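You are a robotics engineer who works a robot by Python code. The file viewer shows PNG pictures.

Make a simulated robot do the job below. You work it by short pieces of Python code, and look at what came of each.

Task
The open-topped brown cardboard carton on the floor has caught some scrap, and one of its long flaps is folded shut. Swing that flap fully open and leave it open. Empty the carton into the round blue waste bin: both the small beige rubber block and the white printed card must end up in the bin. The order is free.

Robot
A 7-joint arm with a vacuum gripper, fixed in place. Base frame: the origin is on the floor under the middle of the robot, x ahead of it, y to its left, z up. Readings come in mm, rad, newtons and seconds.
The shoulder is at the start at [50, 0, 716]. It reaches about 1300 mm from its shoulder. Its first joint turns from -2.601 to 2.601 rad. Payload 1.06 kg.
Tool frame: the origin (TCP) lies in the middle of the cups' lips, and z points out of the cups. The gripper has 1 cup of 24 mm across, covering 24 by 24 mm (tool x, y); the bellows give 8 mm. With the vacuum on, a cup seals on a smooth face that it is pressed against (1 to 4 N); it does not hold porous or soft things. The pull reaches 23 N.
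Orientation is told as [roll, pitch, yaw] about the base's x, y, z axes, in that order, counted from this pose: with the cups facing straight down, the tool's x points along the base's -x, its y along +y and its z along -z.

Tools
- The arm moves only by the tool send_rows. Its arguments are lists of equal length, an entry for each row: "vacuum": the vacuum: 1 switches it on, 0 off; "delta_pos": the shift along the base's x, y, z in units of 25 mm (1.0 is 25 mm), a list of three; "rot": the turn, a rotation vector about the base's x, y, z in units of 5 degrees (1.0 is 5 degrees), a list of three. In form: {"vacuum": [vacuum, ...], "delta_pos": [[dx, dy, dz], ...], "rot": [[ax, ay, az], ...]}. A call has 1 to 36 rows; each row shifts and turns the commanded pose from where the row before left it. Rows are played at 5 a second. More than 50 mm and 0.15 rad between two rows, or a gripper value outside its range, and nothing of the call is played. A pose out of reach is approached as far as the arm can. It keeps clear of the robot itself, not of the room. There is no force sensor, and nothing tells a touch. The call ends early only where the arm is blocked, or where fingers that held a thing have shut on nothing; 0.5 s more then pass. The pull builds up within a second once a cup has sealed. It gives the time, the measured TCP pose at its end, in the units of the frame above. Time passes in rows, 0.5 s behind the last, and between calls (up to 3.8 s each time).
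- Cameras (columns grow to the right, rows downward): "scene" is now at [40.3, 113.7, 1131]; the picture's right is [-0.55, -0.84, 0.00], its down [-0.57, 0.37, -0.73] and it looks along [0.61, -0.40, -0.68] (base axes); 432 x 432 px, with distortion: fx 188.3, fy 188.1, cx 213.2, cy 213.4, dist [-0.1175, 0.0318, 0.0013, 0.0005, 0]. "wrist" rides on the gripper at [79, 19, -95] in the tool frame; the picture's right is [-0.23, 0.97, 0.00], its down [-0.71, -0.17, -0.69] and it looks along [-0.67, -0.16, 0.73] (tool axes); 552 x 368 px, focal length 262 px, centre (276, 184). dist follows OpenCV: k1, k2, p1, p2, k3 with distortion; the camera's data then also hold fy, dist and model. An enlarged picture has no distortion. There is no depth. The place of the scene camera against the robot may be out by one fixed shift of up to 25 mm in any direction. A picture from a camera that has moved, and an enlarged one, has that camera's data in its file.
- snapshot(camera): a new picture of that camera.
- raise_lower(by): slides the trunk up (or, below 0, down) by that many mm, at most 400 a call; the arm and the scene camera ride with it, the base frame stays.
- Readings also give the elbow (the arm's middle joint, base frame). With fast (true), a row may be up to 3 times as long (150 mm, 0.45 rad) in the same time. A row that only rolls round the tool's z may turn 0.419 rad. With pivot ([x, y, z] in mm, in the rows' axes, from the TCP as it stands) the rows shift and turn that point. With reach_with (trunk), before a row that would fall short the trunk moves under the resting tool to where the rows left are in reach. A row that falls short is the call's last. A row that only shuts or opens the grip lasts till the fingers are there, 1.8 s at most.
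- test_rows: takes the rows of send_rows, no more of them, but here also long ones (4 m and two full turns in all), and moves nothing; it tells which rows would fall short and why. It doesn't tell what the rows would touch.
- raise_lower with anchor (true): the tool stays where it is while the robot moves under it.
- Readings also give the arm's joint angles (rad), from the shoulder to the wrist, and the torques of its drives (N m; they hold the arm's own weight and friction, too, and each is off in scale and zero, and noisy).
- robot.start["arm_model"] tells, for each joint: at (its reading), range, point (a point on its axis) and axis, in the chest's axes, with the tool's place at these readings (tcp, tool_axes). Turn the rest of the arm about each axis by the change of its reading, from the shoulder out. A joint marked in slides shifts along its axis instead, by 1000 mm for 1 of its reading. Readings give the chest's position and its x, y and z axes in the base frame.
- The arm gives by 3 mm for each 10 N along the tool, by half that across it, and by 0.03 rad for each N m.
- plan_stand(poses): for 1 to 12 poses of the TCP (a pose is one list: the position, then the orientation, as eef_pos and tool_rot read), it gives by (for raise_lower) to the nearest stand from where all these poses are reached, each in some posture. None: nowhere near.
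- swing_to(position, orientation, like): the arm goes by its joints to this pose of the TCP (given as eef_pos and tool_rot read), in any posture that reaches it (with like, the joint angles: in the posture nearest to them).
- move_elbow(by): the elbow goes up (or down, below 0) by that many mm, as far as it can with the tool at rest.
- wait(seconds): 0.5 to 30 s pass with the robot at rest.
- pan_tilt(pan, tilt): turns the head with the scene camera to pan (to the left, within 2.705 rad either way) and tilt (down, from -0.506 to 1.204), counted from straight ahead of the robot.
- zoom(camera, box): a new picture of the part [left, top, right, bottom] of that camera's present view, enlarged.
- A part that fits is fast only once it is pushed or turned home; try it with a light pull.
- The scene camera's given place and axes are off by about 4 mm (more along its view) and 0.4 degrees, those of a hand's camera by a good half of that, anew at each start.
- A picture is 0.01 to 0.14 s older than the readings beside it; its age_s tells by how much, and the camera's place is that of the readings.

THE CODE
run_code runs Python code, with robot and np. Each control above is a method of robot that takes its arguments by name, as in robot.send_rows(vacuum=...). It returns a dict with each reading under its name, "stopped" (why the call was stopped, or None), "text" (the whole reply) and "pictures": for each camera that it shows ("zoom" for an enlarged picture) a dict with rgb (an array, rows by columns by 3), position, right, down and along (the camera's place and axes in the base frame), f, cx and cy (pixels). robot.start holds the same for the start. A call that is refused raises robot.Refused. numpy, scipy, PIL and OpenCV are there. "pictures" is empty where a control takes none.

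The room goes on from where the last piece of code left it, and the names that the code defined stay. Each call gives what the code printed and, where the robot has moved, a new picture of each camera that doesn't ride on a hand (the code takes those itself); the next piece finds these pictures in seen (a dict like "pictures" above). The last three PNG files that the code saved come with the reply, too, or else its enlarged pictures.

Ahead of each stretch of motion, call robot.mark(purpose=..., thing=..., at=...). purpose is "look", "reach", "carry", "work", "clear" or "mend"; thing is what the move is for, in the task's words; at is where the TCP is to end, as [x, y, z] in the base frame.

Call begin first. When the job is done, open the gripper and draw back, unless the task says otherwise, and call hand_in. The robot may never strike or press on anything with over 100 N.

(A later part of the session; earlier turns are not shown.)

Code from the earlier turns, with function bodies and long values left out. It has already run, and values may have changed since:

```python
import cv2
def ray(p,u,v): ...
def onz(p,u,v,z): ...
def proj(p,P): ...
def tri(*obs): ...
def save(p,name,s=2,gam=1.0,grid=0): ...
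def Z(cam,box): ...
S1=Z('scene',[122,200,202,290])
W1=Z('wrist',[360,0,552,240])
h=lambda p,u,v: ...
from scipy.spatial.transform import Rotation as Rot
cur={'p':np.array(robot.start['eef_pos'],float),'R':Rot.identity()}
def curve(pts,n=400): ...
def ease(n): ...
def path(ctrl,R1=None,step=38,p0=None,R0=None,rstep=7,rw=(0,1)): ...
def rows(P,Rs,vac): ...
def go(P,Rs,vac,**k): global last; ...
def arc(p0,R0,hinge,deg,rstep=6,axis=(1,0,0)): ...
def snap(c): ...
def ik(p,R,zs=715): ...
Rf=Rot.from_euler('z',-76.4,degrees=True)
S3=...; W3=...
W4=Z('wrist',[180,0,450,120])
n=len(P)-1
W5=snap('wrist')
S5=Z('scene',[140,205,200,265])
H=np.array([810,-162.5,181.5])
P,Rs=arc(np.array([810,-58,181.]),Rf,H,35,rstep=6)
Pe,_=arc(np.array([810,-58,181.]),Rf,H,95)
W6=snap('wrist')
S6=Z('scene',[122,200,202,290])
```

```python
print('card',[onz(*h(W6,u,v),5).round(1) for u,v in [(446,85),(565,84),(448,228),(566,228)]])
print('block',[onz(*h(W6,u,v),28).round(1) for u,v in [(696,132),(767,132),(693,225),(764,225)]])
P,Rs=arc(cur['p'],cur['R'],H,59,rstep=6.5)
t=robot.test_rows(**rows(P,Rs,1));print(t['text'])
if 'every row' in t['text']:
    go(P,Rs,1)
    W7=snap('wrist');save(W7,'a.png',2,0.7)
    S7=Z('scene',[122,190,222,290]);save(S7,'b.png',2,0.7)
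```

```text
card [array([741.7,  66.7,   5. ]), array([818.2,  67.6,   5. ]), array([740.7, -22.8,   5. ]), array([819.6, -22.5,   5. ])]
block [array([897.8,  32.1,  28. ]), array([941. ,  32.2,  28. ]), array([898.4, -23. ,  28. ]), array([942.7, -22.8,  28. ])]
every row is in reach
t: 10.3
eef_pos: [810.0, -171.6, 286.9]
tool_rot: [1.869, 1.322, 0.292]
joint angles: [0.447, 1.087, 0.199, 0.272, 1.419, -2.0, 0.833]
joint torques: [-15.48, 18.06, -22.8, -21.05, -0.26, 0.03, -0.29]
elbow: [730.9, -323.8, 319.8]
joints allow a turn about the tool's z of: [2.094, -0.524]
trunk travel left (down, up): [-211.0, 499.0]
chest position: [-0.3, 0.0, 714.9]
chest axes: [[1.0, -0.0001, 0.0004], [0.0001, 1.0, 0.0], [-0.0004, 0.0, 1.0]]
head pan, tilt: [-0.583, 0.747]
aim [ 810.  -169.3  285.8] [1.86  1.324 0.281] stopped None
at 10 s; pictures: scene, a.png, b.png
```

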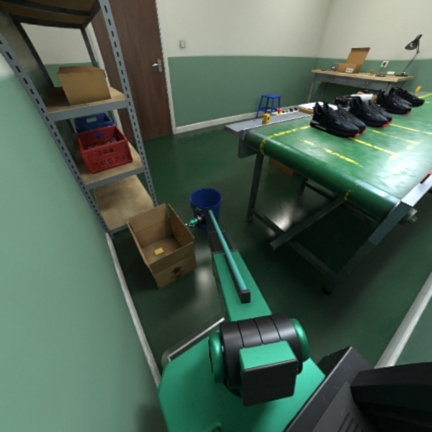

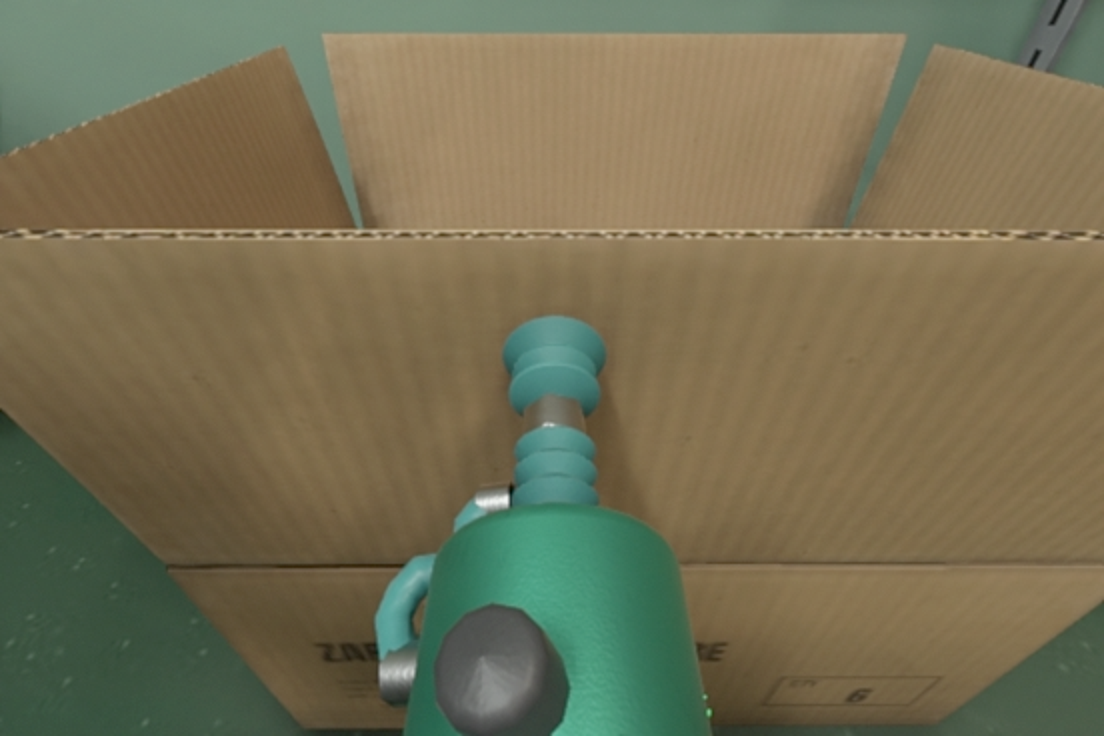

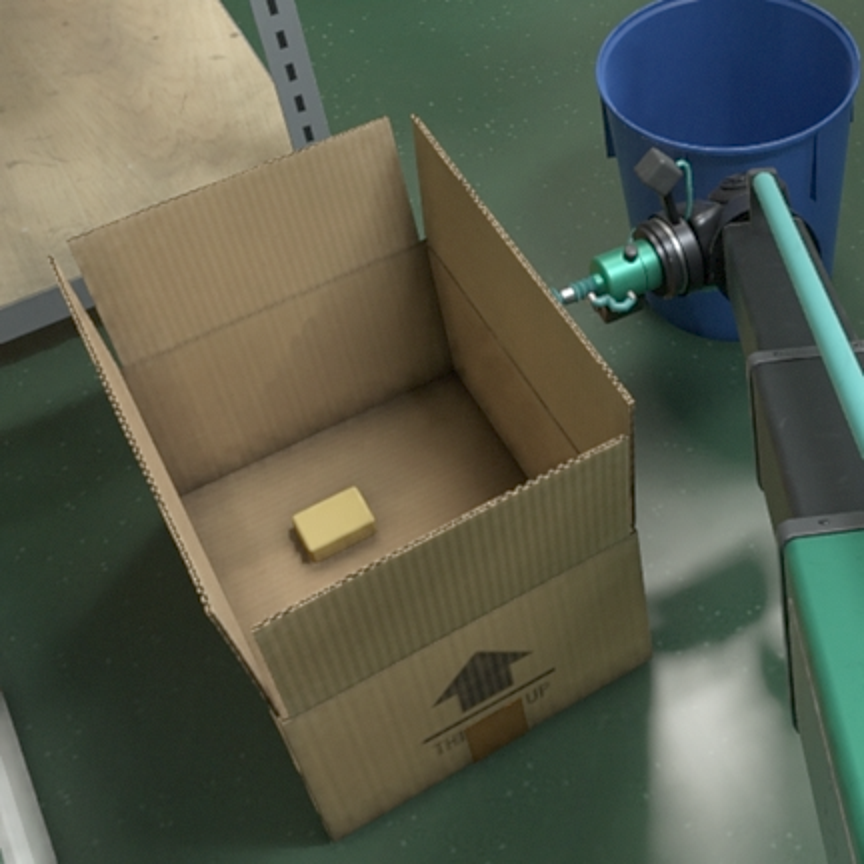

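```python
print('near flap top left',tri(h(W7,283,47),h(S7,253,629)))
print('left flap near',tri(h(W7,324,35),h(S7,205,608)),'far',tri(h(W7,906,35),h(S7,52,257)))
print('far flap left',tri(h(W7,936,45),h(S7,69,240)))
print('our flap',[onz(*h(S7,u,v),316).round(1) for u,v in [(415,116),(633,403),(626,436)]])
print('floor',onz(*h(S7,652,657),0).round(1),onz(*h(S7,333,841),0).round(1))
def armframe(el,zs=715):
    sh=np.array([50,0,zs]);a=np.array(el)-sh;a/=np.linalg.norm(a);l=np.cross([0,0,1],a);l/=np.linalg.norm(l);return sh,np.array([a,l,np.cross(a,l)])
sh,M=armframe([718.5,-51.6,412.3]);Lw=np.linalg.norm(np.array([718.5,-51.6,412.3])-sh)+100
def onpl(u,v,k,val):
    o,d=ray(*h(S5,u,v));o=M@(o-sh);d=M@d;return (o+d*(val-o[k])/d[k]-[Lw,0,0]).round(1)
for hh in (25,30,35,40,45):
    print(hh,'sec3',onpl(312,318,2,hh),onpl(440,530,2,hh),onpl(625,455,2,hh),'collar',onpl(440,548,2,hh),onpl(690,452,2,hh))
for ww in (24,27,30,33,36):
    print(ww,'bottom3',onpl(350,447,1,ww),onpl(432,575,1,ww),'collar bottom',onpl(517,785,1,ww))
A=Z('scene',[185,200,235,250]);save(A,'a.png',2,0.5);save(S5,'b.png',2,0.45)
```

```text
near flap top left (array([642.6, 101.7, 310.1]), [0.4, 0.4])
left flap near (array([665. , 120. , 315.8]), [2.3, 2.3]) far (array([1030.8,  119.4,  313.1]), [1.8, 1.8])
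far flap left (array([1043.8,  104.3,  310.5]), [0.6, 0.6])
our flap [array([1028.7, -170.6,  316. ]), array([ 665.2, -171.4,  316. ]), array([ 643. , -153.7,  316. ])]
floor [ 666.1 -164.7    0. ] [663.6 107.9   0. ]
25 sec3 [-107.8   31.8   25. ] [-308.9   34.4   25. ] [-308.4  -23.8   25. ] collar [-319.9   37.2   25. ] [-323.1  -39.9   25. ]
30 sec3 [-121.    32.9   30. ] [-319.2   35.5   30. ] [-318.8  -21.9   30. ] collar [-330.1   38.3   30. ] [-333.2  -37.7   30. ]
35 sec3 [-134.2   34.1   35. ] [-329.5   36.7   35. ] [-329.1  -19.9   35. ] collar [-340.2   39.4   35. ] [-343.3  -35.5   35. ]
40 sec3 [-147.5   35.3   40. ] [-339.8   37.8   40. ] [-339.4  -17.9   40. ] collar [-350.4   40.5   40. ] [-353.4  -33.3   40. ]
45 sec3 [-160.7   36.4   45. ] [-350.2   38.9   45. ] [-349.7  -15.9   45. ] collar [-360.6   41.6   45. ] [-363.5  -31.1   45. ]
24 bottom3 [  3.5  24.  -76. ] [-144.4   24.   -70.2] collar bottom [-193.6   24.  -134.9]
27 bottom3 [-31.3  27.  -60.8] [-174.1   27.   -55.3] collar bottom [-221.7   27.  -117.8]
30 bottom3 [-66.   30.  -45.7] [-203.9   30.   -40.3] collar bottom [-249.8   30.  -100.7]
33 bottom3 [-100.8   33.   -30.6] [-233.6   33.   -25.4] collar bottom [-277.9   33.   -83.5]
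36 bottom3 [-135.5   36.   -15.4] [-263.4   36.   -10.5] collar bottom [-306.    36.   -66.4]
at 10 s; pictures: a.png, b.png
```

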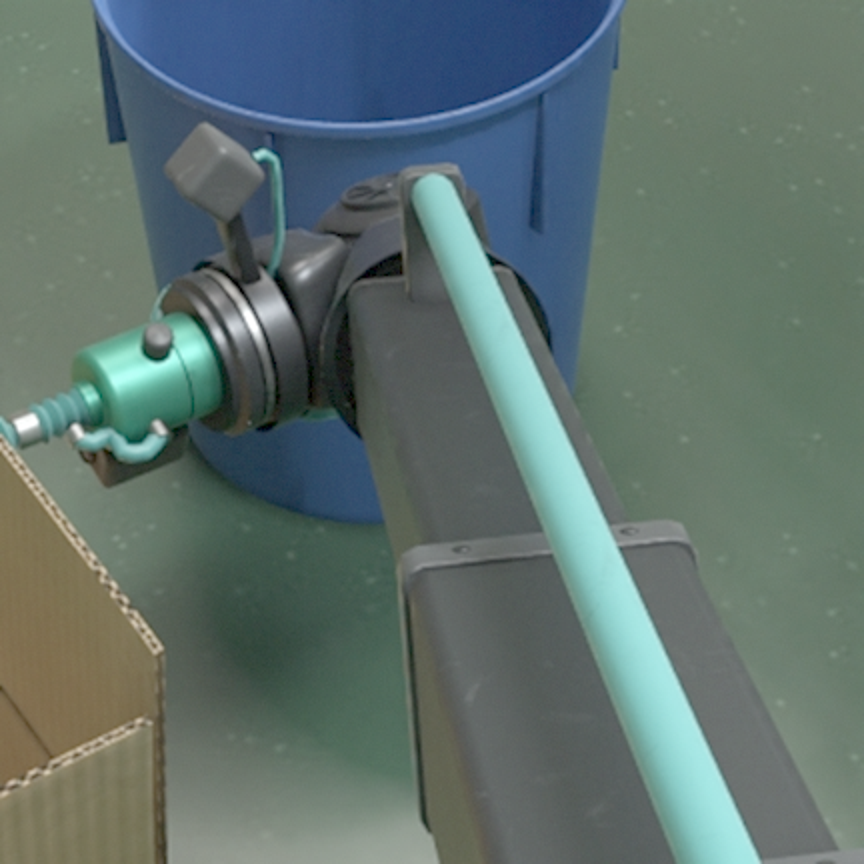

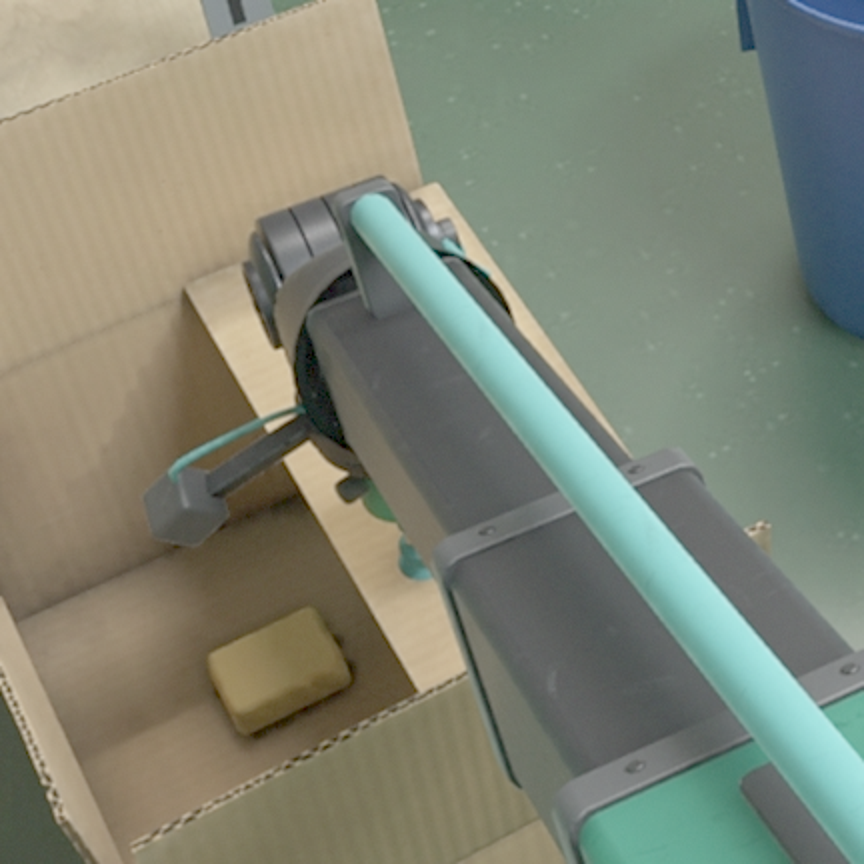

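```python
A7=A
Rb=Rot.from_euler('z',-30,degrees=True)
P,Rs=path([[810,-205,295],[825,-210,350],[850,-165,352]],Rb,step=20,rstep=8)
P=np.vstack([P[0],P[0],P]);Rs=[Rs[0]]*2+Rs
for p_,r_ in zip(P,Rs):print(p_.round(),ik(p_,r_))
t=robot.test_rows(**rows(P,Rs,0));print(t['text'])
if 'every row' in t['text']:
    robot.mark(purpose='clear',thing='long flap of the carton',at=P[-1].round().tolist())
    go(P,Rs,0)
    W8=snap('wrist');save(W8,'a.png',2,0.7)
    S8=Z('scene',[122,190,222,290]);save(S8,'b.png',2,0.7)
```

```text
[ 810. -169.  286.] {'W': array([ 810., -362.,  272.]), 'az': -25, 'pitch': 28, 'L': 951, 'bend': 114}
[ 810. -169.  286.] {'W': array([ 810., -362.,  272.]), 'az': -25, 'pitch': 28, 'L': 951, 'bend': 114}
[ 810. -169.  286.] {'W': array([ 810., -362.,  272.]), 'az': -25, 'pitch': 28, 'L': 951, 'bend': 114}
[ 810. -172.  286.] {'W': array([ 813., -365.,  279.]), 'az': -26, 'pitch': 27, 'L': 951, 'bend': 114}
[ 810. -178.  288.] {'W': array([ 819., -370.,  296.]), 'az': -26, 'pitch': 26, 'L': 951, 'bend': 114}
[ 811. -186.  292.] {'W': array([ 827., -376.,  322.]), 'az': -26, 'pitch': 25, 'L': 948, 'bend': 113}
[ 811. -194.  297.] {'W': array([ 834., -378.,  348.]), 'az': -26, 'pitch': 23, 'L': 944, 'bend': 112}
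[ 813. -200.  303.] {'W': array([ 840., -377.,  376.]), 'az': -25, 'pitch': 21, 'L': 939, 'bend': 111}
[ 814. -205.  311.] {'W': array([ 846., -370.,  404.]), 'az': -25, 'pitch': 19, 'L': 931, 'bend': 109}
[ 817. -207.  319.] {'W': array([ 850., -360.,  432.]), 'az': -24, 'pitch': 18, 'L': 922, 'bend': 106}
[ 819. -208.  328.] {'W': array([ 853., -345.,  459.]), 'az': -23, 'pitch': 16, 'L': 911, 'bend': 104}
[ 823. -205.  336.] {'W': array([ 856., -326.,  483.]), 'az': -22, 'pitch': 15, 'L': 900, 'bend': 101}
[ 828. -200.  342.] {'W': array([ 858., -302.,  503.]), 'az': -20, 'pitch': 14, 'L': 889, 'bend': 97}
[ 832. -194.  346.] {'W': array([ 859., -276.,  519.]), 'az': -19, 'pitch': 13, 'L': 877, 'bend': 94}
[ 837. -187.  349.] {'W': array([ 859., -248.,  531.]), 'az': -17, 'pitch': 12, 'L': 866, 'bend': 90}
[ 842. -179.  351.] {'W': array([ 857., -218.,  539.]), 'az': -15, 'pitch': 12, 'L': 854, 'bend': 86}
[ 846. -171.  352.] {'W': array([ 854., -189.,  544.]), 'az': -13, 'pitch': 12, 'L': 843, 'bend': 82}
[ 849. -167.  352.] {'W': array([ 851., -171.,  545.]), 'az': -12, 'pitch': 12, 'L': 836, 'bend': 79}
[ 850. -165.  352.] {'W': array([ 850., -165.,  545.]), 'az': -12, 'pitch': 12, 'L': 834, 'bend': 78}
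every row is in reach
t: 14.7
eef_pos: [850.5, -165.3, 351.4]
tool_rot: [-0.004, 0.001, -0.522]
joint angles: [0.202, 1.365, 0.143, 0.211, -0.002, -1.367, 0.319]
joint torques: [1.54, 23.93, -4.81, -5.64, -0.13, -0.02, -0.13]
elbow: [755.3, -145.6, 566.1]
joints allow a turn about the tool's z of: [2.618, -3.316]
trunk travel left (down, up): [-211.0, 499.0]
chest position: [-0.1, 0.0, 714.9]
chest axes: [[1.0, 0.0, 0.0], [0.0, 1.0, -0.0001], [0.0, 0.0001, 1.0]]
head pan, tilt: [-0.583, 0.747]
aim [ 850. -165.  352.] [-0.     0.    -0.524] stopped None
at 15 s; pictures: scene, a.png, b.png
```

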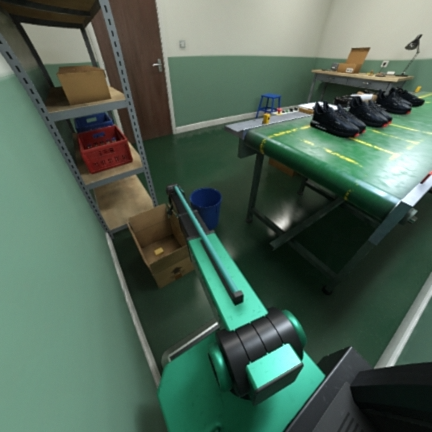

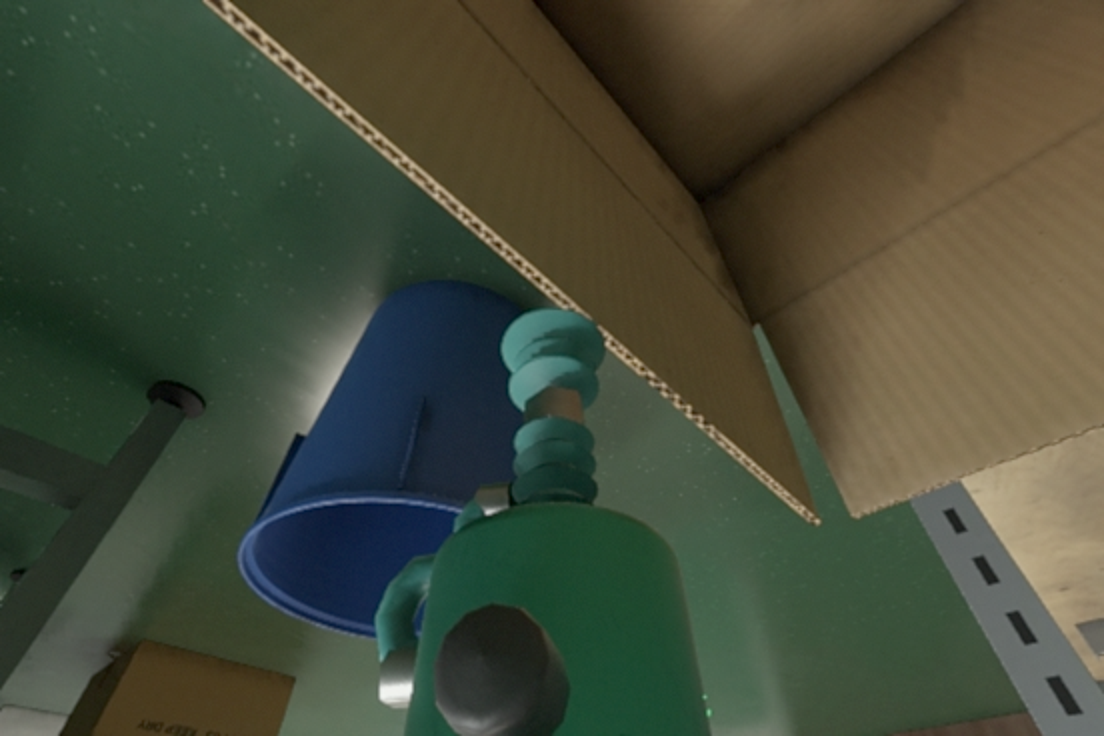

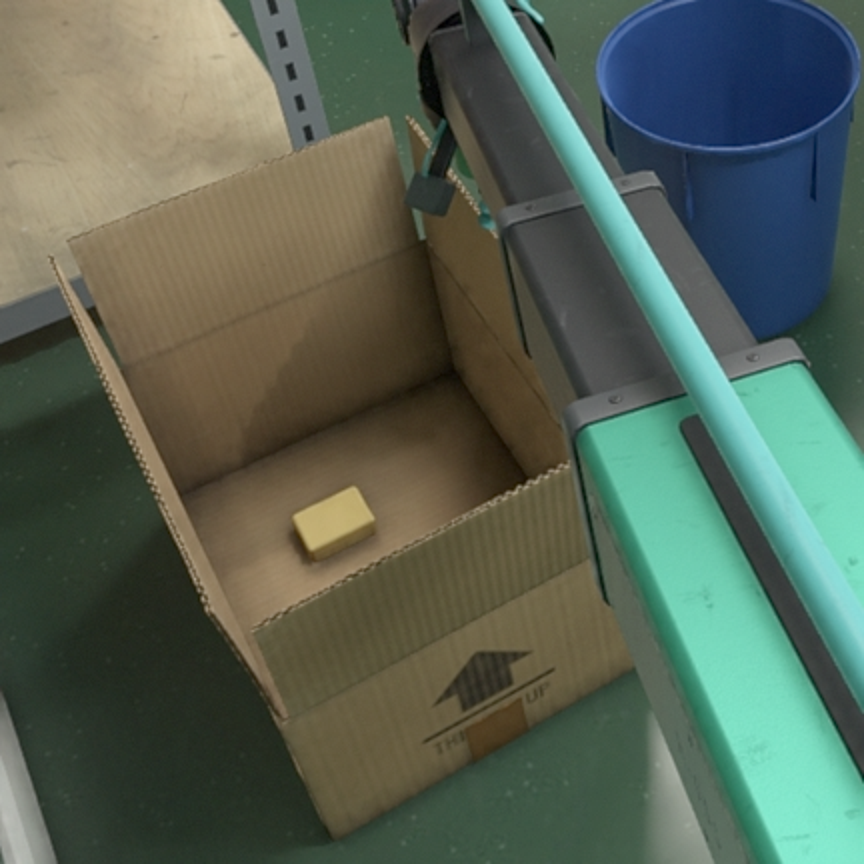

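```python
print('flap far corner',tri(h(W8,816,523),h(S8,409,117)),'hinge',tri(h(W8,756,325),h(S8,426,240)))
def pushpt(th,r=116):
    t=np.radians(th);return np.array([850,-164+r*np.cos(t)+12+2*np.sin(t),181.5+r*np.sin(t)-2*np.cos(t)])
print(pushpt(92),pushpt(104))
robot.mark(purpose='reach',thing='long flap of the carton',at=pushpt(90).round().tolist())
P,Rs=path([[850,-138,340],[850,-138,300],pushpt(90)],step=18)
go(P,Rs,0)
robot.mark(purpose='work',thing='long flap of the carton',at=pushpt(104).round().tolist())
P,Rs=path([pushpt(97),pushpt(104)],step=8)
go(P,Rs,0)
W9=snap('wrist');save(W9,'a.png',2,0.7)
S9=Z('scene',[122,190,222,290]);save(S9,'b.png',2,0.7)
```

```text
flap far corner (array([1015.7, -164.2,  327.4]), [2.4, 2.4]) hinge (array([1062.2, -165.8,  149.4]), [0.5, 0.5])
[ 850.         -154.04955996  297.49913493] [ 850.         -178.12234844  294.53814804]
t: 16.4
eef_pos: [850.4, -150.9, 295.8]
tool_rot: [-0.002, 0.002, -0.523]
joint angles: [0.187, 1.3, 0.148, 0.216, 0.0, -1.304, 0.337]
joint torques: [0.89, 24.07, -8.24, -7.83, -0.04, -0.09, -0.15]
elbow: [757.2, -134.0, 518.1]
joints allow a turn about the tool's z of: [2.618, -3.316]
trunk travel left (down, up): [-211.0, 499.0]
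chest position: [-0.1, 0.0, 714.9]
chest axes: [[1.0, 0.0, 0.0], [0.0, 1.0, 0.0], [0.0, 0.0, 1.0]]
head pan, tilt: [-0.583, 0.747]
aim [ 850.  -150.   297.5] [-0.     0.    -0.524] stopped None
t: 18.1
eef_pos: [849.2, -179.2, 293.7]
tool_rot: [-0.002, 0.002, -0.523]
joint angles: [0.22, 1.299, 0.152, 0.22, 0.0, -1.302, 0.304]
joint torques: [0.57, 23.68, -8.39, -7.6, -0.04, -0.02, -0.14]
elbow: [756.6, -156.8, 513.4]
joints allow a turn about the tool's z of: [2.618, -3.316]
trunk travel left (down, up): [-211.0, 499.0]
chest position: [-0.1, 0.0, 714.9]
chest axes: [[1.0, 0.0, 0.0], [0.0, 1.0, 0.0], [0.0, 0.0, 1.0]]
head pan, tilt: [-0.583, 0.747]
aim [ 850.  -178.1  294.5] [-0.     0.    -0.524] stopped None
at 18 s; pictures: scene, a.png, b.png
```

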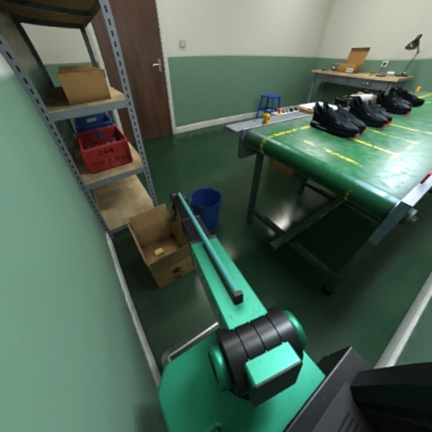

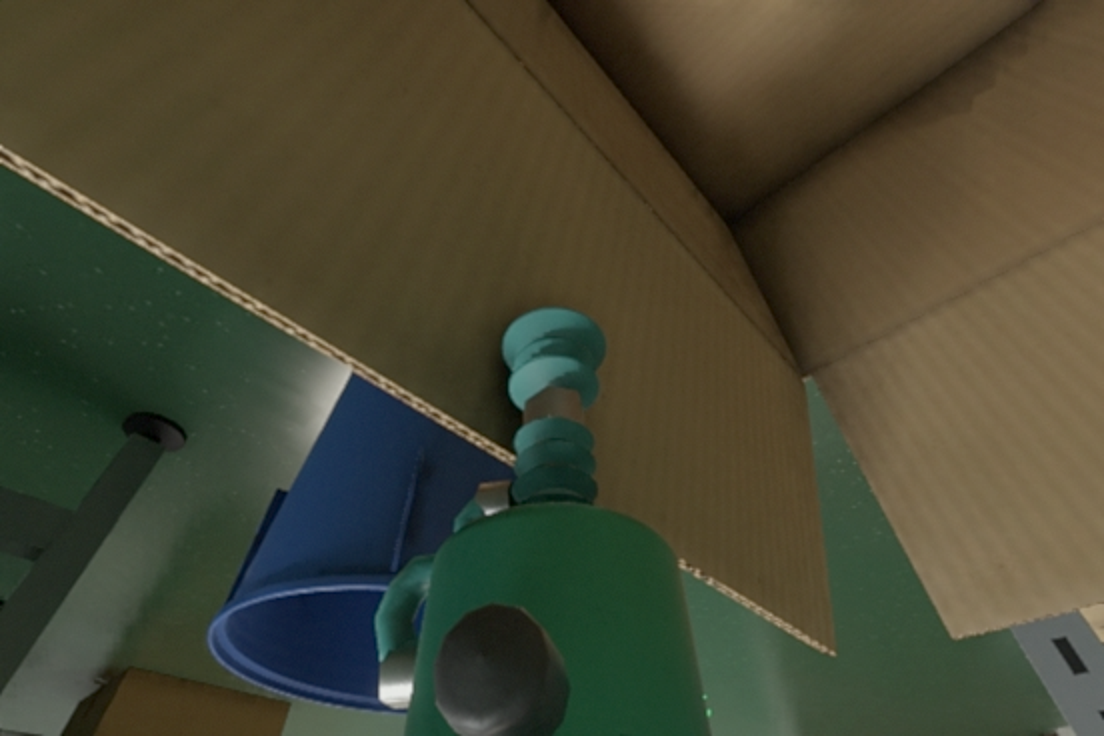

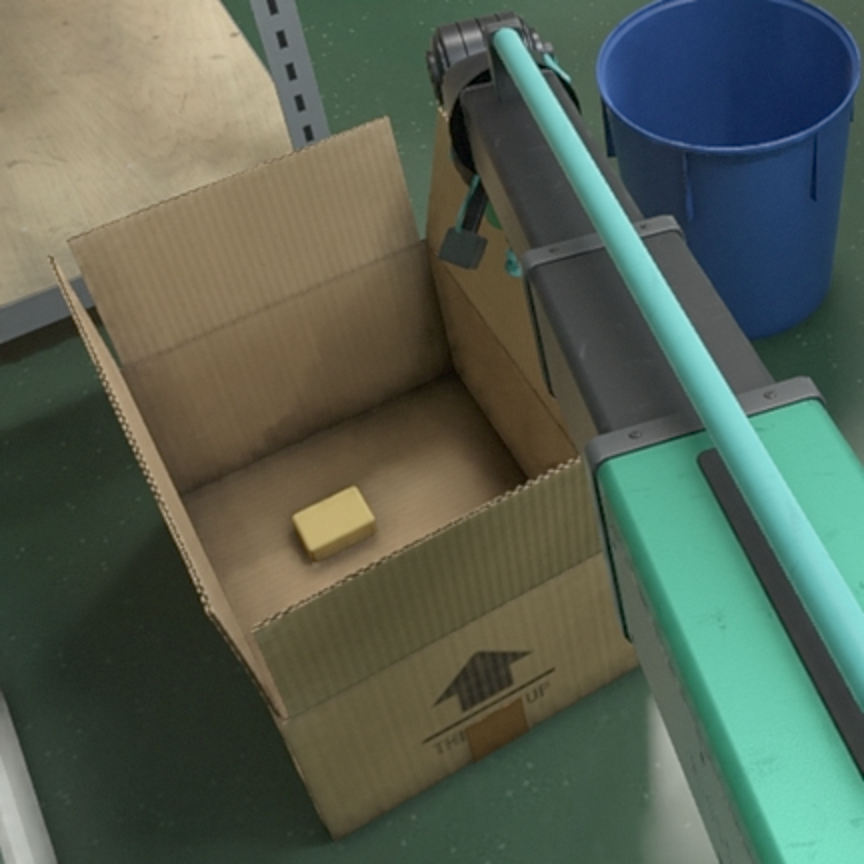

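```python
def gray(p):return cv2.cvtColor(p['rgb'],cv2.COLOR_RGB2GRAY)
def shifts(a,b,pts=((35,122),(127,314),(166,415),(103,304),(190,62))):
    p0=np.array(pts,np.float32).reshape(-1,1,2)
    p1,st,er=cv2.calcOpticalFlowPyrLK(gray(a),gray(b),p0,None,winSize=(25,25),maxLevel=2)
    return (p1-p0).reshape(-1,2)
import io,contextlib
def goq(*a,**k):
    with contextlib.redirect_stdout(io.StringIO()):r=go(*a,**k)
    print(r['eef_pos'],'aim',cur['p'].round(1),r['joint torques'],r['stopped']);return r
th=104
robot.mark(purpose='work',thing='long flap of the carton',at=pushpt(134).round().tolist())
while th<134:
    P,Rs=path([pushpt(th+5),pushpt(th+10)],step=10);th+=10
    r=goq(P,Rs,0)
    S10=Z('scene',[122,190,222,290]);s=shifts(S8,S10);print(th,s.round(1).tolist())
    if np.median(np.linalg.norm(s,axis=1))>0.6 or r['stopped']:break
W10=snap('wrist');save(W10,'a.png',2,0.7);save(S10,'b.png',2,0.7)
```

```text
[849.8, -199.2, 286.8] aim [ 850.  -197.4  288.3] [0.83, 23.81, -8.02, -7.94, -0.22, 0.03, -0.25] None
114 [[0.10000000149011612, 0.10000000149011612], [0.0, 0.10000000149011612], [0.30000001192092896, -0.0], [-0.10000000149011612, 0.10000000149011612], [0.5, 0.10000000149011612]]
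[850.6, -214.8, 277.8] aim [ 850.  -215.2  278.8] [0.81, 23.96, -7.68, -7.83, -0.22, 0.01, -0.19] None
124 [[0.10000000149011612, 0.10000000149011612], [0.0, 0.10000000149011612], [-0.10000000149011612, 0.10000000149011612], [-0.10000000149011612, 0.20000000298023224], [0.5, 0.10000000149011612]]
[849.3, -231.4, 265.4] aim [ 850.  -231.1  266.3] [0.84, 24.51, -8.55, -8.31, -0.18, -0.02, -0.24] None
134 [[0.0, 0.0], [0.10000000149011612, 0.20000000298023224], [-0.10000000149011612, -0.10000000149011612], [-0.20000000298023224, 0.20000000298023224], [0.5, 0.10000000149011612]]
at 22 s; pictures: scene, a.png, b.png
```

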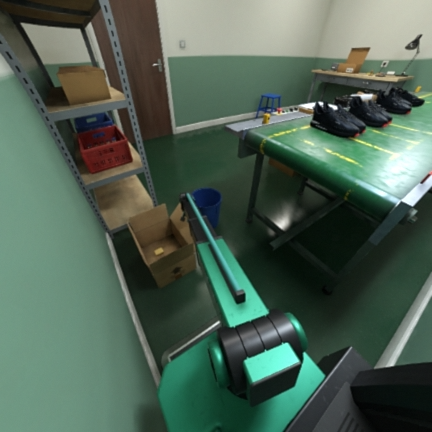

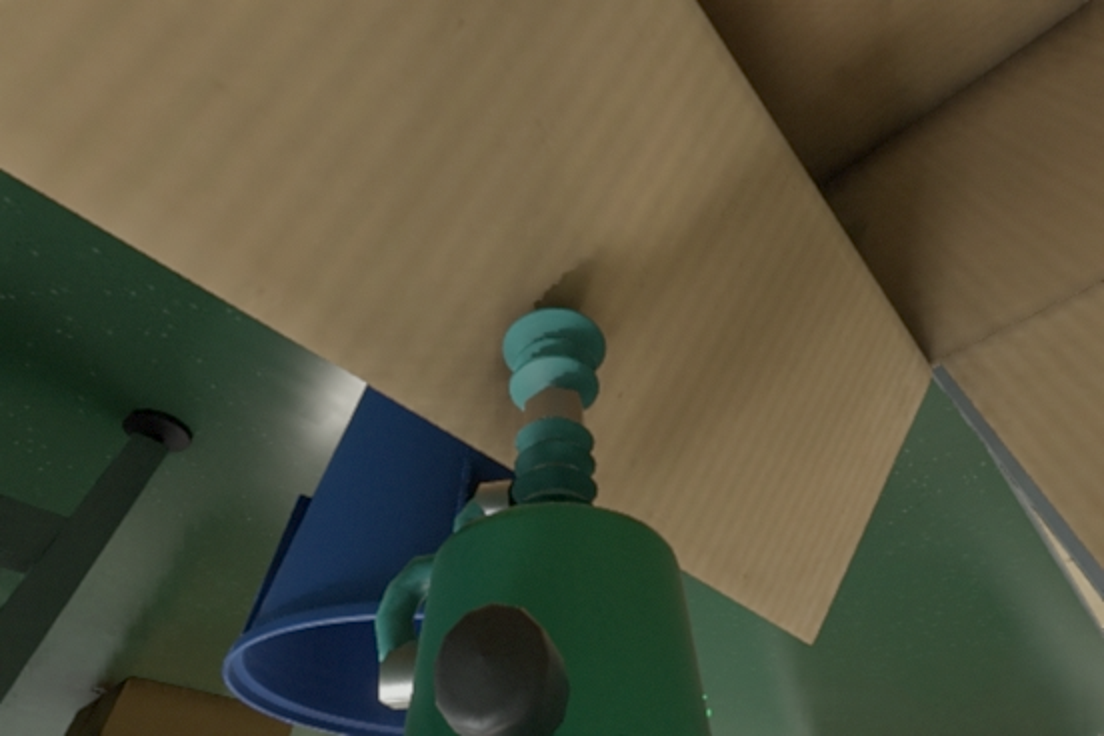

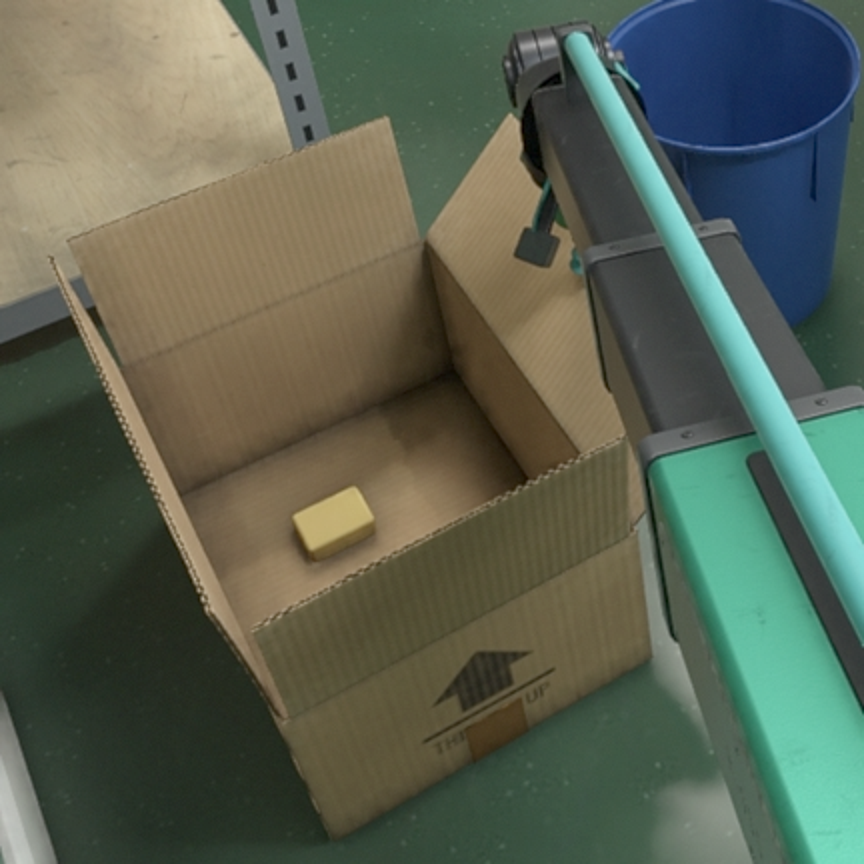

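```python
robot.mark(purpose='work',thing='long flap of the carton',at=pushpt(184).round().tolist())
while th<184:
    P,Rs=path([pushpt(th+5),pushpt(th+10)],step=10);th+=10
    r=goq(P,Rs,0)
    S10=Z('scene',[122,190,222,290]);s=shifts(S8,S10).astype(float);print(th,s.round(1).tolist())
    if np.median(np.linalg.norm(s,axis=1))>0.6 or r['stopped'] or np.linalg.norm(np.array(r['eef_pos'])-cur['p'])>4:break
W10=snap('wrist');save(W10,'a.png',2,0.7);save(S10,'b.png',2,0.7)
```

```text
[850.2, -244.6, 250.1] aim [ 850.  -244.7  251.3] [0.97, 24.03, -9.36, -8.39, -0.21, -0.01, -0.3] None
144 [[0.1, 0.1], [0.1, 0.4], [-0.1, -0.0], [-0.2, 0.2], [0.5, 0.0]]
[850.9, -254.6, 233.7] aim [ 850.  -255.4  234.1] [1.3, 23.91, -8.27, -6.9, -0.32, 0.0, -0.08] None
154 [[5.6, -2.4], [4.8, -5.2], [0.3, -0.9], [4.9, -6.4], [4.9, -1.7]]
at 24 s; pictures: scene, a.png, b.png
```

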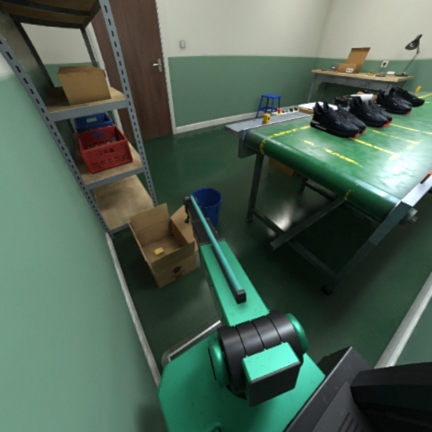

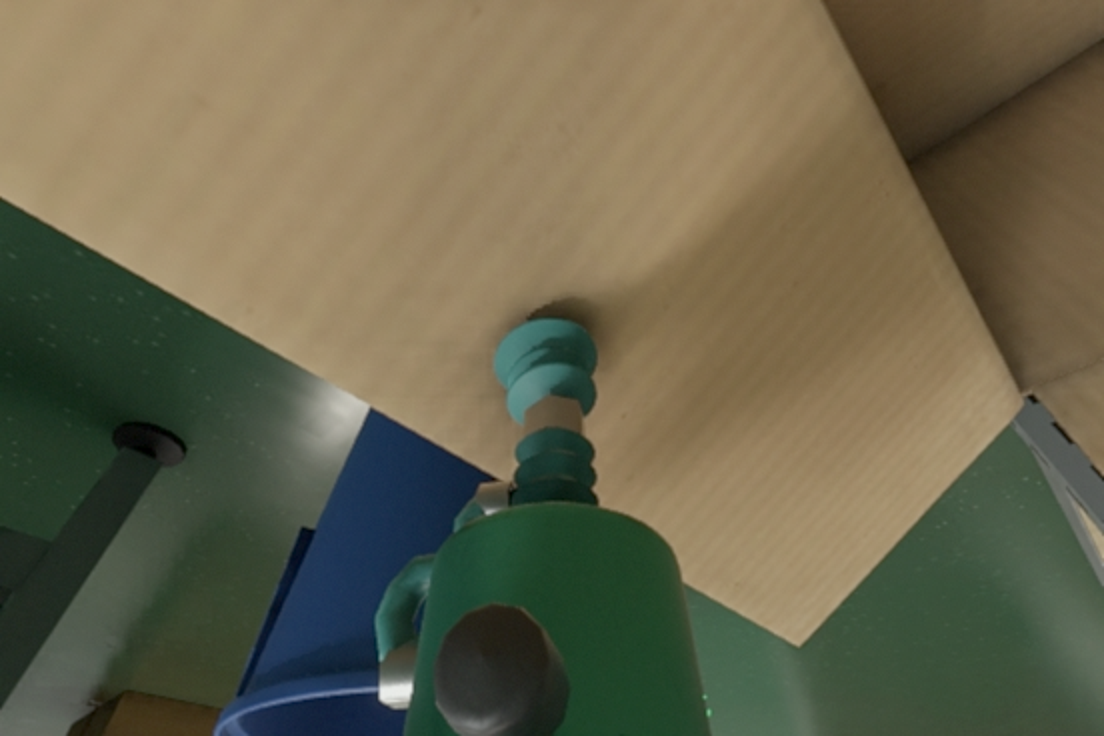

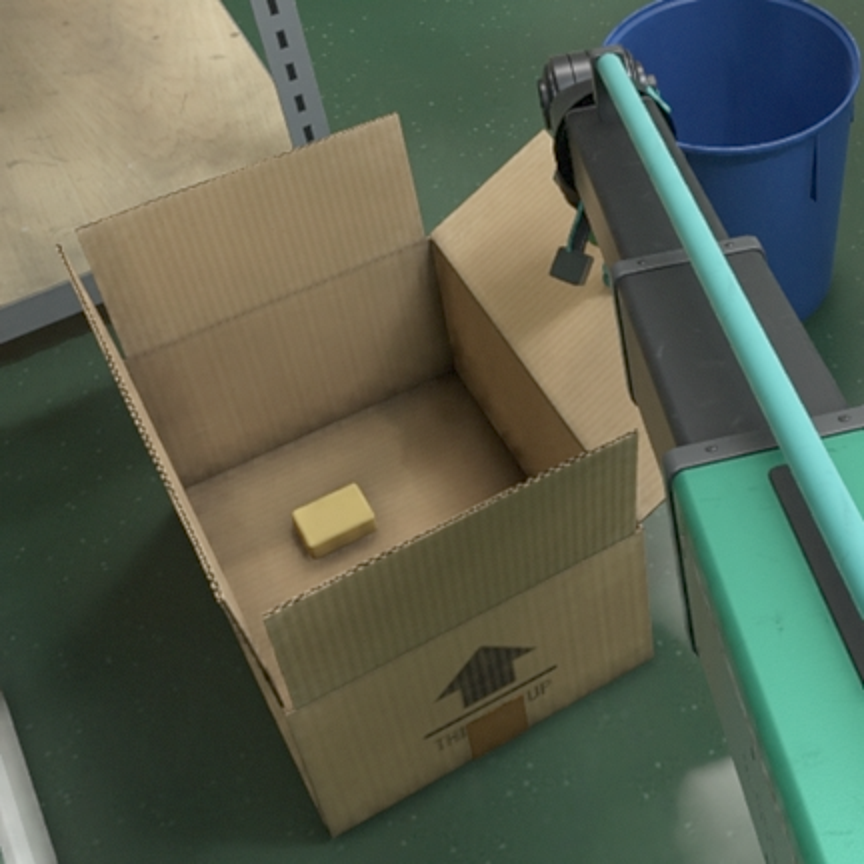

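```python
robot.mark(purpose='clear',thing='long flap of the carton',at=[850,-240,262])
P,Rs=path([[850,-240,262]],step=6)
goq(P,Rs,0)
S11=Z('scene',[122,190,222,290]);print(shifts(S8,S11).astype(float).round(1).tolist())
W11=snap('wrist');save(W11,'a.png',2,0.7);save(S11,'b.png',2,0.7)
def inarm(p,q1,q2,ext,zs=715):
    a=np.array([np.cos(q1)*np.sin(q2),-np.sin(q1)*np.sin(q2),-np.cos(q2)]);l=np.cross([0,0,1],a);l/=np.linalg.norm(l);M=np.array([a,l,np.cross(a,l)])
    d=dict(p);d['position']=M@(p['position']-np.array([50,0,zs]))-[ext,0,0]
    for k in ('right','down','along'):d[k]=M@p[k]
    return d
c5=inarm(S5,.077,1.147,138);c7=inarm(A7,.447,1.087,199);c8=inarm(S8,.202,1.365,143);c9=inarm(S9,.22,1.299,152)
print('collar bottom',tri(h(c5,517,785),h(c7,428,833),h(c8,528,356),h(c9,551,396)))
print('screw L',tri(h(c5,487,531),h(c7,461,549),h(c8,531,207),h(c9,556,250)))
print('screw R',tri(h(c5,635,469),h(c7,630,531),h(c8,628,183),h(c9,649,225)))
```

```text
[849.1, -239.7, 260.7] aim [ 850. -240.  262.] [0.78, 24.74, -8.75, -8.07, -0.17, -0.14, -0.12] None
[[0.1, 0.1], [0.4, 0.2], [0.2, -0.0], [0.1, 0.1], [0.5, 0.0]]
collar bottom (array([341.5,  42.7, -37. ]), [1.7, 1.0, 0.6, 0.7])
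screw L (array([337.5,  28.6,  43.3]), [0.8, 1.2, 0.1, 0.5])
screw R (array([334.6, -15.3,  45. ]), [1.1, 1.4, 0.7, 1.0])
at 26 s; pictures: scene, a.png, b.png
```

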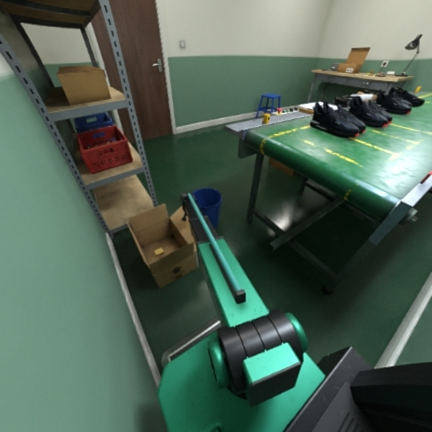

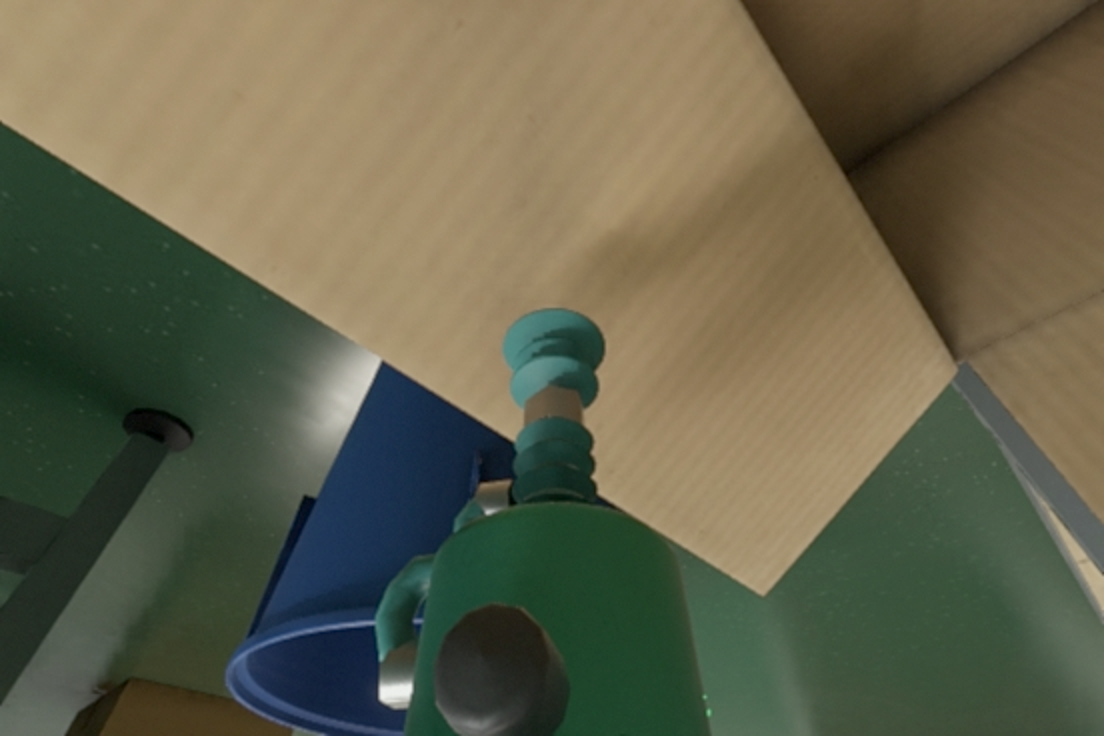

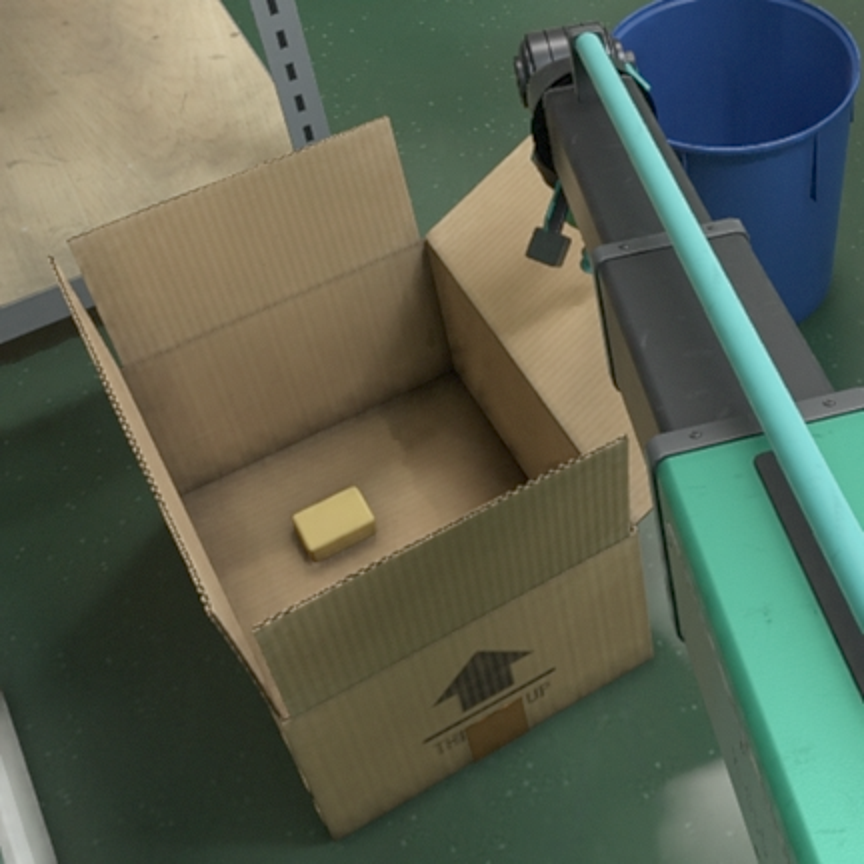

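```python
def onx(p,u,v,x):
    o,d=ray(p,u,v);return o+d*(x-o[0])/d[0]
for nm,Wp,c,hg in (('92',W8,(816,523),(752,325)),('104',W9,(833,655),(806,377)),('pushed',W10,(802,646),(1026,398)),('now',W11,(765,596),(960,364))):
    a=onx(*h(Wp,*c),1032);b=onx(*h(Wp,*hg),1032);d=a-b
    print(nm,a.round(),b.round(),np.degrees(np.arctan2(d[2],d[1])).round(1),np.linalg.norm(d).round())
def circ(q):
    A=np.c_[2*q[:,:2],np.ones(len(q))];s=np.linalg.lstsq(A,(q[:,:2]**2).sum(1),rcond=None)[0];return s[:2].round(),np.sqrt(s[2]+s[0]**2+s[1]**2).round()
for zz in (265,270,275):
    print(zz,circ(np.array([onz(*h(W8,u,v),zz) for u,v in [(238,558),(258,522),(310,501),(370,493),(450,502),(262,597),(310,622),(370,637)]])))
def clear(p,R,zs):
    Wr=np.array(p)-193*R.apply([0,0,-1]);sh=np.array([50,0,zs]);a=(Wr-sh)/np.linalg.norm(Wr-sh);l=np.cross([0,0,1],a);l/=np.linalg.norm(l);u=np.cross(a,l)
    E=np.array([[645,y,313] for y in np.linspace(-160,108,60)])-sh
    m=np.abs(E@l)<42
    return round(float((-(E@u))[m].min()),1) if m.any() else 999
for x in (795,800):
  for tilt in (0,4,6,8):
    R=Rot.from_euler('y',tilt,degrees=True)*Rb
    print(x,tilt,[(zs,clear([x,0,2],R,zs),ik([x,0,2],R,zs)['L']) for zs in (965,975,985,1000)],ik([x,0,2],R,980))
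```

```text
92 [1032. -171.  319.] [1032. -161.  181.] 93.9 138.0
104 [1032. -197.  313.] [1032. -160.  181.] 105.9 138.0
pushed [1032. -284.  248.] [1032. -167.  183.] 151.2 134.0
now [1032. -279.  252.] [1032. -161.  183.] 149.5 136.0
265 (array([1005., -465.]), np.float64(124.0))
270 (array([ 999., -456.]), np.float64(121.0))
275 (array([ 993., -446.]), np.float64(117.0))
795 0 [(965, 25.8, 1071), (975, 27.0, 1079), (985, 28.2, 1086), (1000, 29.9, 1097)] {'W': array([795.,   0., 195.]), 'az': 0, 'pitch': 46, 'L': 1082, 'bend': 44}
795 4 [(965, 33.4, 1081), (975, 34.7, 1088), (985, 35.9, 1095), (1000, 37.8, 1106)] {'W': array([808.,   0., 195.]), 'az': 0, 'pitch': 46, 'L': 1092, 'bend': 48}
795 6 [(965, 36.9, 1086), (975, 38.2, 1093), (985, 39.5, 1101), (1000, 41.5, 1111)] {'W': array([815.,  -0., 194.]), 'az': 0, 'pitch': 46, 'L': 1097, 'bend': 50}
795 8 [(965, 40.3, 1092), (975, 41.6, 1099), (985, 43.0, 1106), (1000, 44.9, 1117)] {'W': array([822.,   0., 193.]), 'az': 0, 'pitch': 46, 'L': 1102, 'bend': 52}
800 0 [(965, 28.7, 1075), (975, 29.9, 1082), (985, 31.2, 1089), (1000, 33.0, 1100)] {'W': array([800.,   0., 195.]), 'az': 0, 'pitch': 46, 'L': 1086, 'bend': 44}
800 4 [(965, 36.3, 1085), (975, 37.6, 1092), (985, 38.9, 1099), (1000, 40.8, 1110)] {'W': array([813.,   0., 195.]), 'az': 0, 'pitch': 46, 'L': 1095, 'bend': 48}
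800 6 [(965, 39.8, 1090), (975, 41.1, 1097), (985, 42.5, 1104), (1000, 44.4, 1115)] {'W': array([820.,  -0., 194.]), 'az': 0, 'pitch': 46, 'L': 1100, 'bend': 50}
800 8 [(965, 43.1, 1095), (975, 44.5, 1102), (985, 45.9, 1109), (1000, 47.9, 1120)] {'W': array([827.,   0., 193.]), 'az': 0, 'pitch': 45, 'L': 1106, 'bend': 53}
at 26 s; pictures: none, as the robot has not moved
```

```python
robot.mark(purpose='reach',thing='white printed card',at=[802,0,2])
r=robot.raise_lower(by=260,anchor=True);print(r['text'])
cur['p']=np.array(r['eef_pos'],float);cur['R']=Rot.from_euler('xyz',r['tool_rot']);zs=r['chest position'][2]
Rc=Rot.from_euler('y',7,degrees=True)*Rb
P,Rs=path([[835,-120,275],[815,0,220],[808,0,55]],Rc,step=36)
print([(clear(p_,r_,zs)) for p_,r_ in zip(P,Rs)]);print(P.round())
t=robot.test_rows(**rows(np.vstack([P,[802,0,0]]),Rs+[Rc],0));print(t['text'])
if 'every row' in t['text']:
    go(P,Rs,0)
    W12=snap('wrist');save(W12,'a.png',2,0.7)
    S12=Z('scene',[130,215,220,305]);save(S12,'b.png',2,0.7)
```

```text
t: 30.2
eef_pos: [849.2, -240.3, 260.5]
tool_rot: [-0.002, 0.002, -0.523]
joint angles: [0.291, 1.012, 0.22, 0.284, -0.002, -1.014, 0.232]
joint torques: [0.52, 24.7, -17.6, -14.89, -0.09, -0.19, -0.21]
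elbow: [767.3, -214.3, 505.3]
trunk travel left (down, up): [-471.0, 239.0]
chest position: [0.3, -0.1, 975.1]
chest axes: [[1.0, 0.0, -0.0001], [0.0, 1.0, 0.0], [0.0001, 0.0, 1.0]]
head pan, tilt: [-0.583, 0.747]
[235.3, 234.5, 232.6, 229.4, 226.8, 223.1, 216.5, 204.4, 184.3, 161.6, 138.7, 116.5, 95.1, 82.7, 78.6]
[[ 849. -240.  260.]
 [ 848. -231.  262.]
 [ 845. -208.  264.]
 [ 841. -175.  265.]
 [ 837. -142.  265.]
 [ 832. -108.  261.]
 [ 828.  -76.  254.]
 [ 823.  -46.  239.]
 [ 819.  -26.  213.]
 [ 815.  -14.  182.]
 [ 813.   -7.  149.]
 [ 811.   -2.  115.]
 [ 809.   -0.   82.]
 [ 808.   -0.   62.]
 [ 808.    0.   55.]]
would fall short: row 13, 14, 15 (row 13: the arm would meet the robot's body; short by 23.0 mm and 0.0 rad; the last pose is in reach with the trunk moved by -150.0 mm; with reach_with the robot looks for a place from which the rows are in reach)
at 30 s; pictures: scene
```

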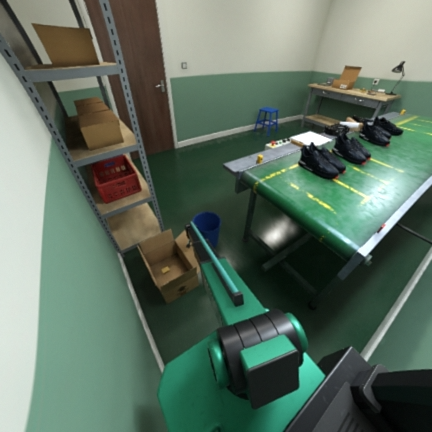

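```python
def ok(p,R,via=True):
    t=robot.test_rows(**rows(np.array([cur['p'],[p[0],p[1],260],p]),[cur['R'],R,R],0));return 'every row' in t['text'],t['text']
def pitch(p,R,zs):
    Wr=np.array(p)-193*R.apply([0,0,-1]);d=Wr-[50,0,zs];return np.degrees(np.arctan2(-d[2],np.hypot(*d[:2]))).round(2)
for x,y,R in [(802,0,Rc),(802,45,Rc),(802,-45,Rc),(700,0,Rb),(600,0,Rb),(802,0,Rf),(780,0,Rb),(700,-300,Rb)]:
    lo,hi=-20,400
    for i in range(8):
        m=(lo+hi)/2
        t=robot.test_rows(**rows(np.array([cur['p'],[x,y,420],[x,y,m]]),[cur['R'],R,R],0))['text']
        if 'every row' in t:hi=m
        else:lo=m;tt=t
    print(x,y,hi,pitch([x,y,hi],R,zs),ik([x,y,hi],R,zs),tt[:130])
print(robot.plan_stand(poses=[[802,0,2]+Rc.as_euler('xyz').tolist()])['text'])
S12=Z('scene',[130,215,220,305]);save(S12,'b.png',2,0.7)
```

```text
802 0 86.640625 41.94 {'W': array([826.,  -0., 278.]), 'az': 0, 'pitch': 42, 'L': 1043, 'bend': 55} would fall short: row 2 (row 2: the arm would meet the robot's body; short by 4.0 mm and 0.0 rad; the last pose is in reach with t
802 45 99.765625 41.35 {'W': array([826.,  45., 291.]), 'az': 3, 'pitch': 41, 'L': 1035, 'bend': 56} would fall short: row 2 (row 2: the arm would meet the robot's body; short by 6.0 mm and 0.0 rad; the last pose is in reach with t
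802 -45 101.40625 41.29 {'W': array([826., -45., 293.]), 'az': -3, 'pitch': 41, 'L': 1034, 'bend': 56} would fall short: row 2 (row 2: the arm would meet the robot's body; short by 4.0 mm and 0.0 rad; the last pose is in reach with t
700 0 198.203125 41.93 {'W': array([700.,   0., 391.]), 'az': 0, 'pitch': 42, 'L': 874, 'bend': 48} would fall short: row 2 (row 2: the arm would meet the robot's body; short by 4.0 mm and 0.0 rad; the last pose is in reach with t
600 0 288.4375 41.91 {'W': array([600.,   0., 481.]), 'az': 0, 'pitch': 42, 'L': 739, 'bend': 48} would fall short: row 2 (row 2: the arm would meet the robot's body; short by 4.0 mm and 0.0 rad; the last pose is in reach with t
802 0 106.328125 41.94 {'W': array([802.,   0., 299.]), 'az': 0, 'pitch': 42, 'L': 1011, 'bend': 48} would fall short: row 2 (row 2: the arm would meet the robot's body; short by 4.0 mm and 0.0 rad; the last pose is in reach with t
780 0 127.65625 41.88 {'W': array([780.,   0., 321.]), 'az': 0, 'pitch': 42, 'L': 980, 'bend': 48} would fall short: row 2 (row 2: the arm would meet the robot's body; short by 3.0 mm and 0.0 rad; the last pose is in reach with t
700 -300 270.390625 35.56 {'W': array([ 700., -300.,  463.]), 'az': -25, 'pitch': 36, 'L': 880, 'bend': 54} would fall short: row 2 (row 2: the arm would meet the robot's body; short by 4.0 mm and 0.0 rad; the last pose is in reach with t
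by: -400.0
at 30 s; pictures: scene, b.png
```

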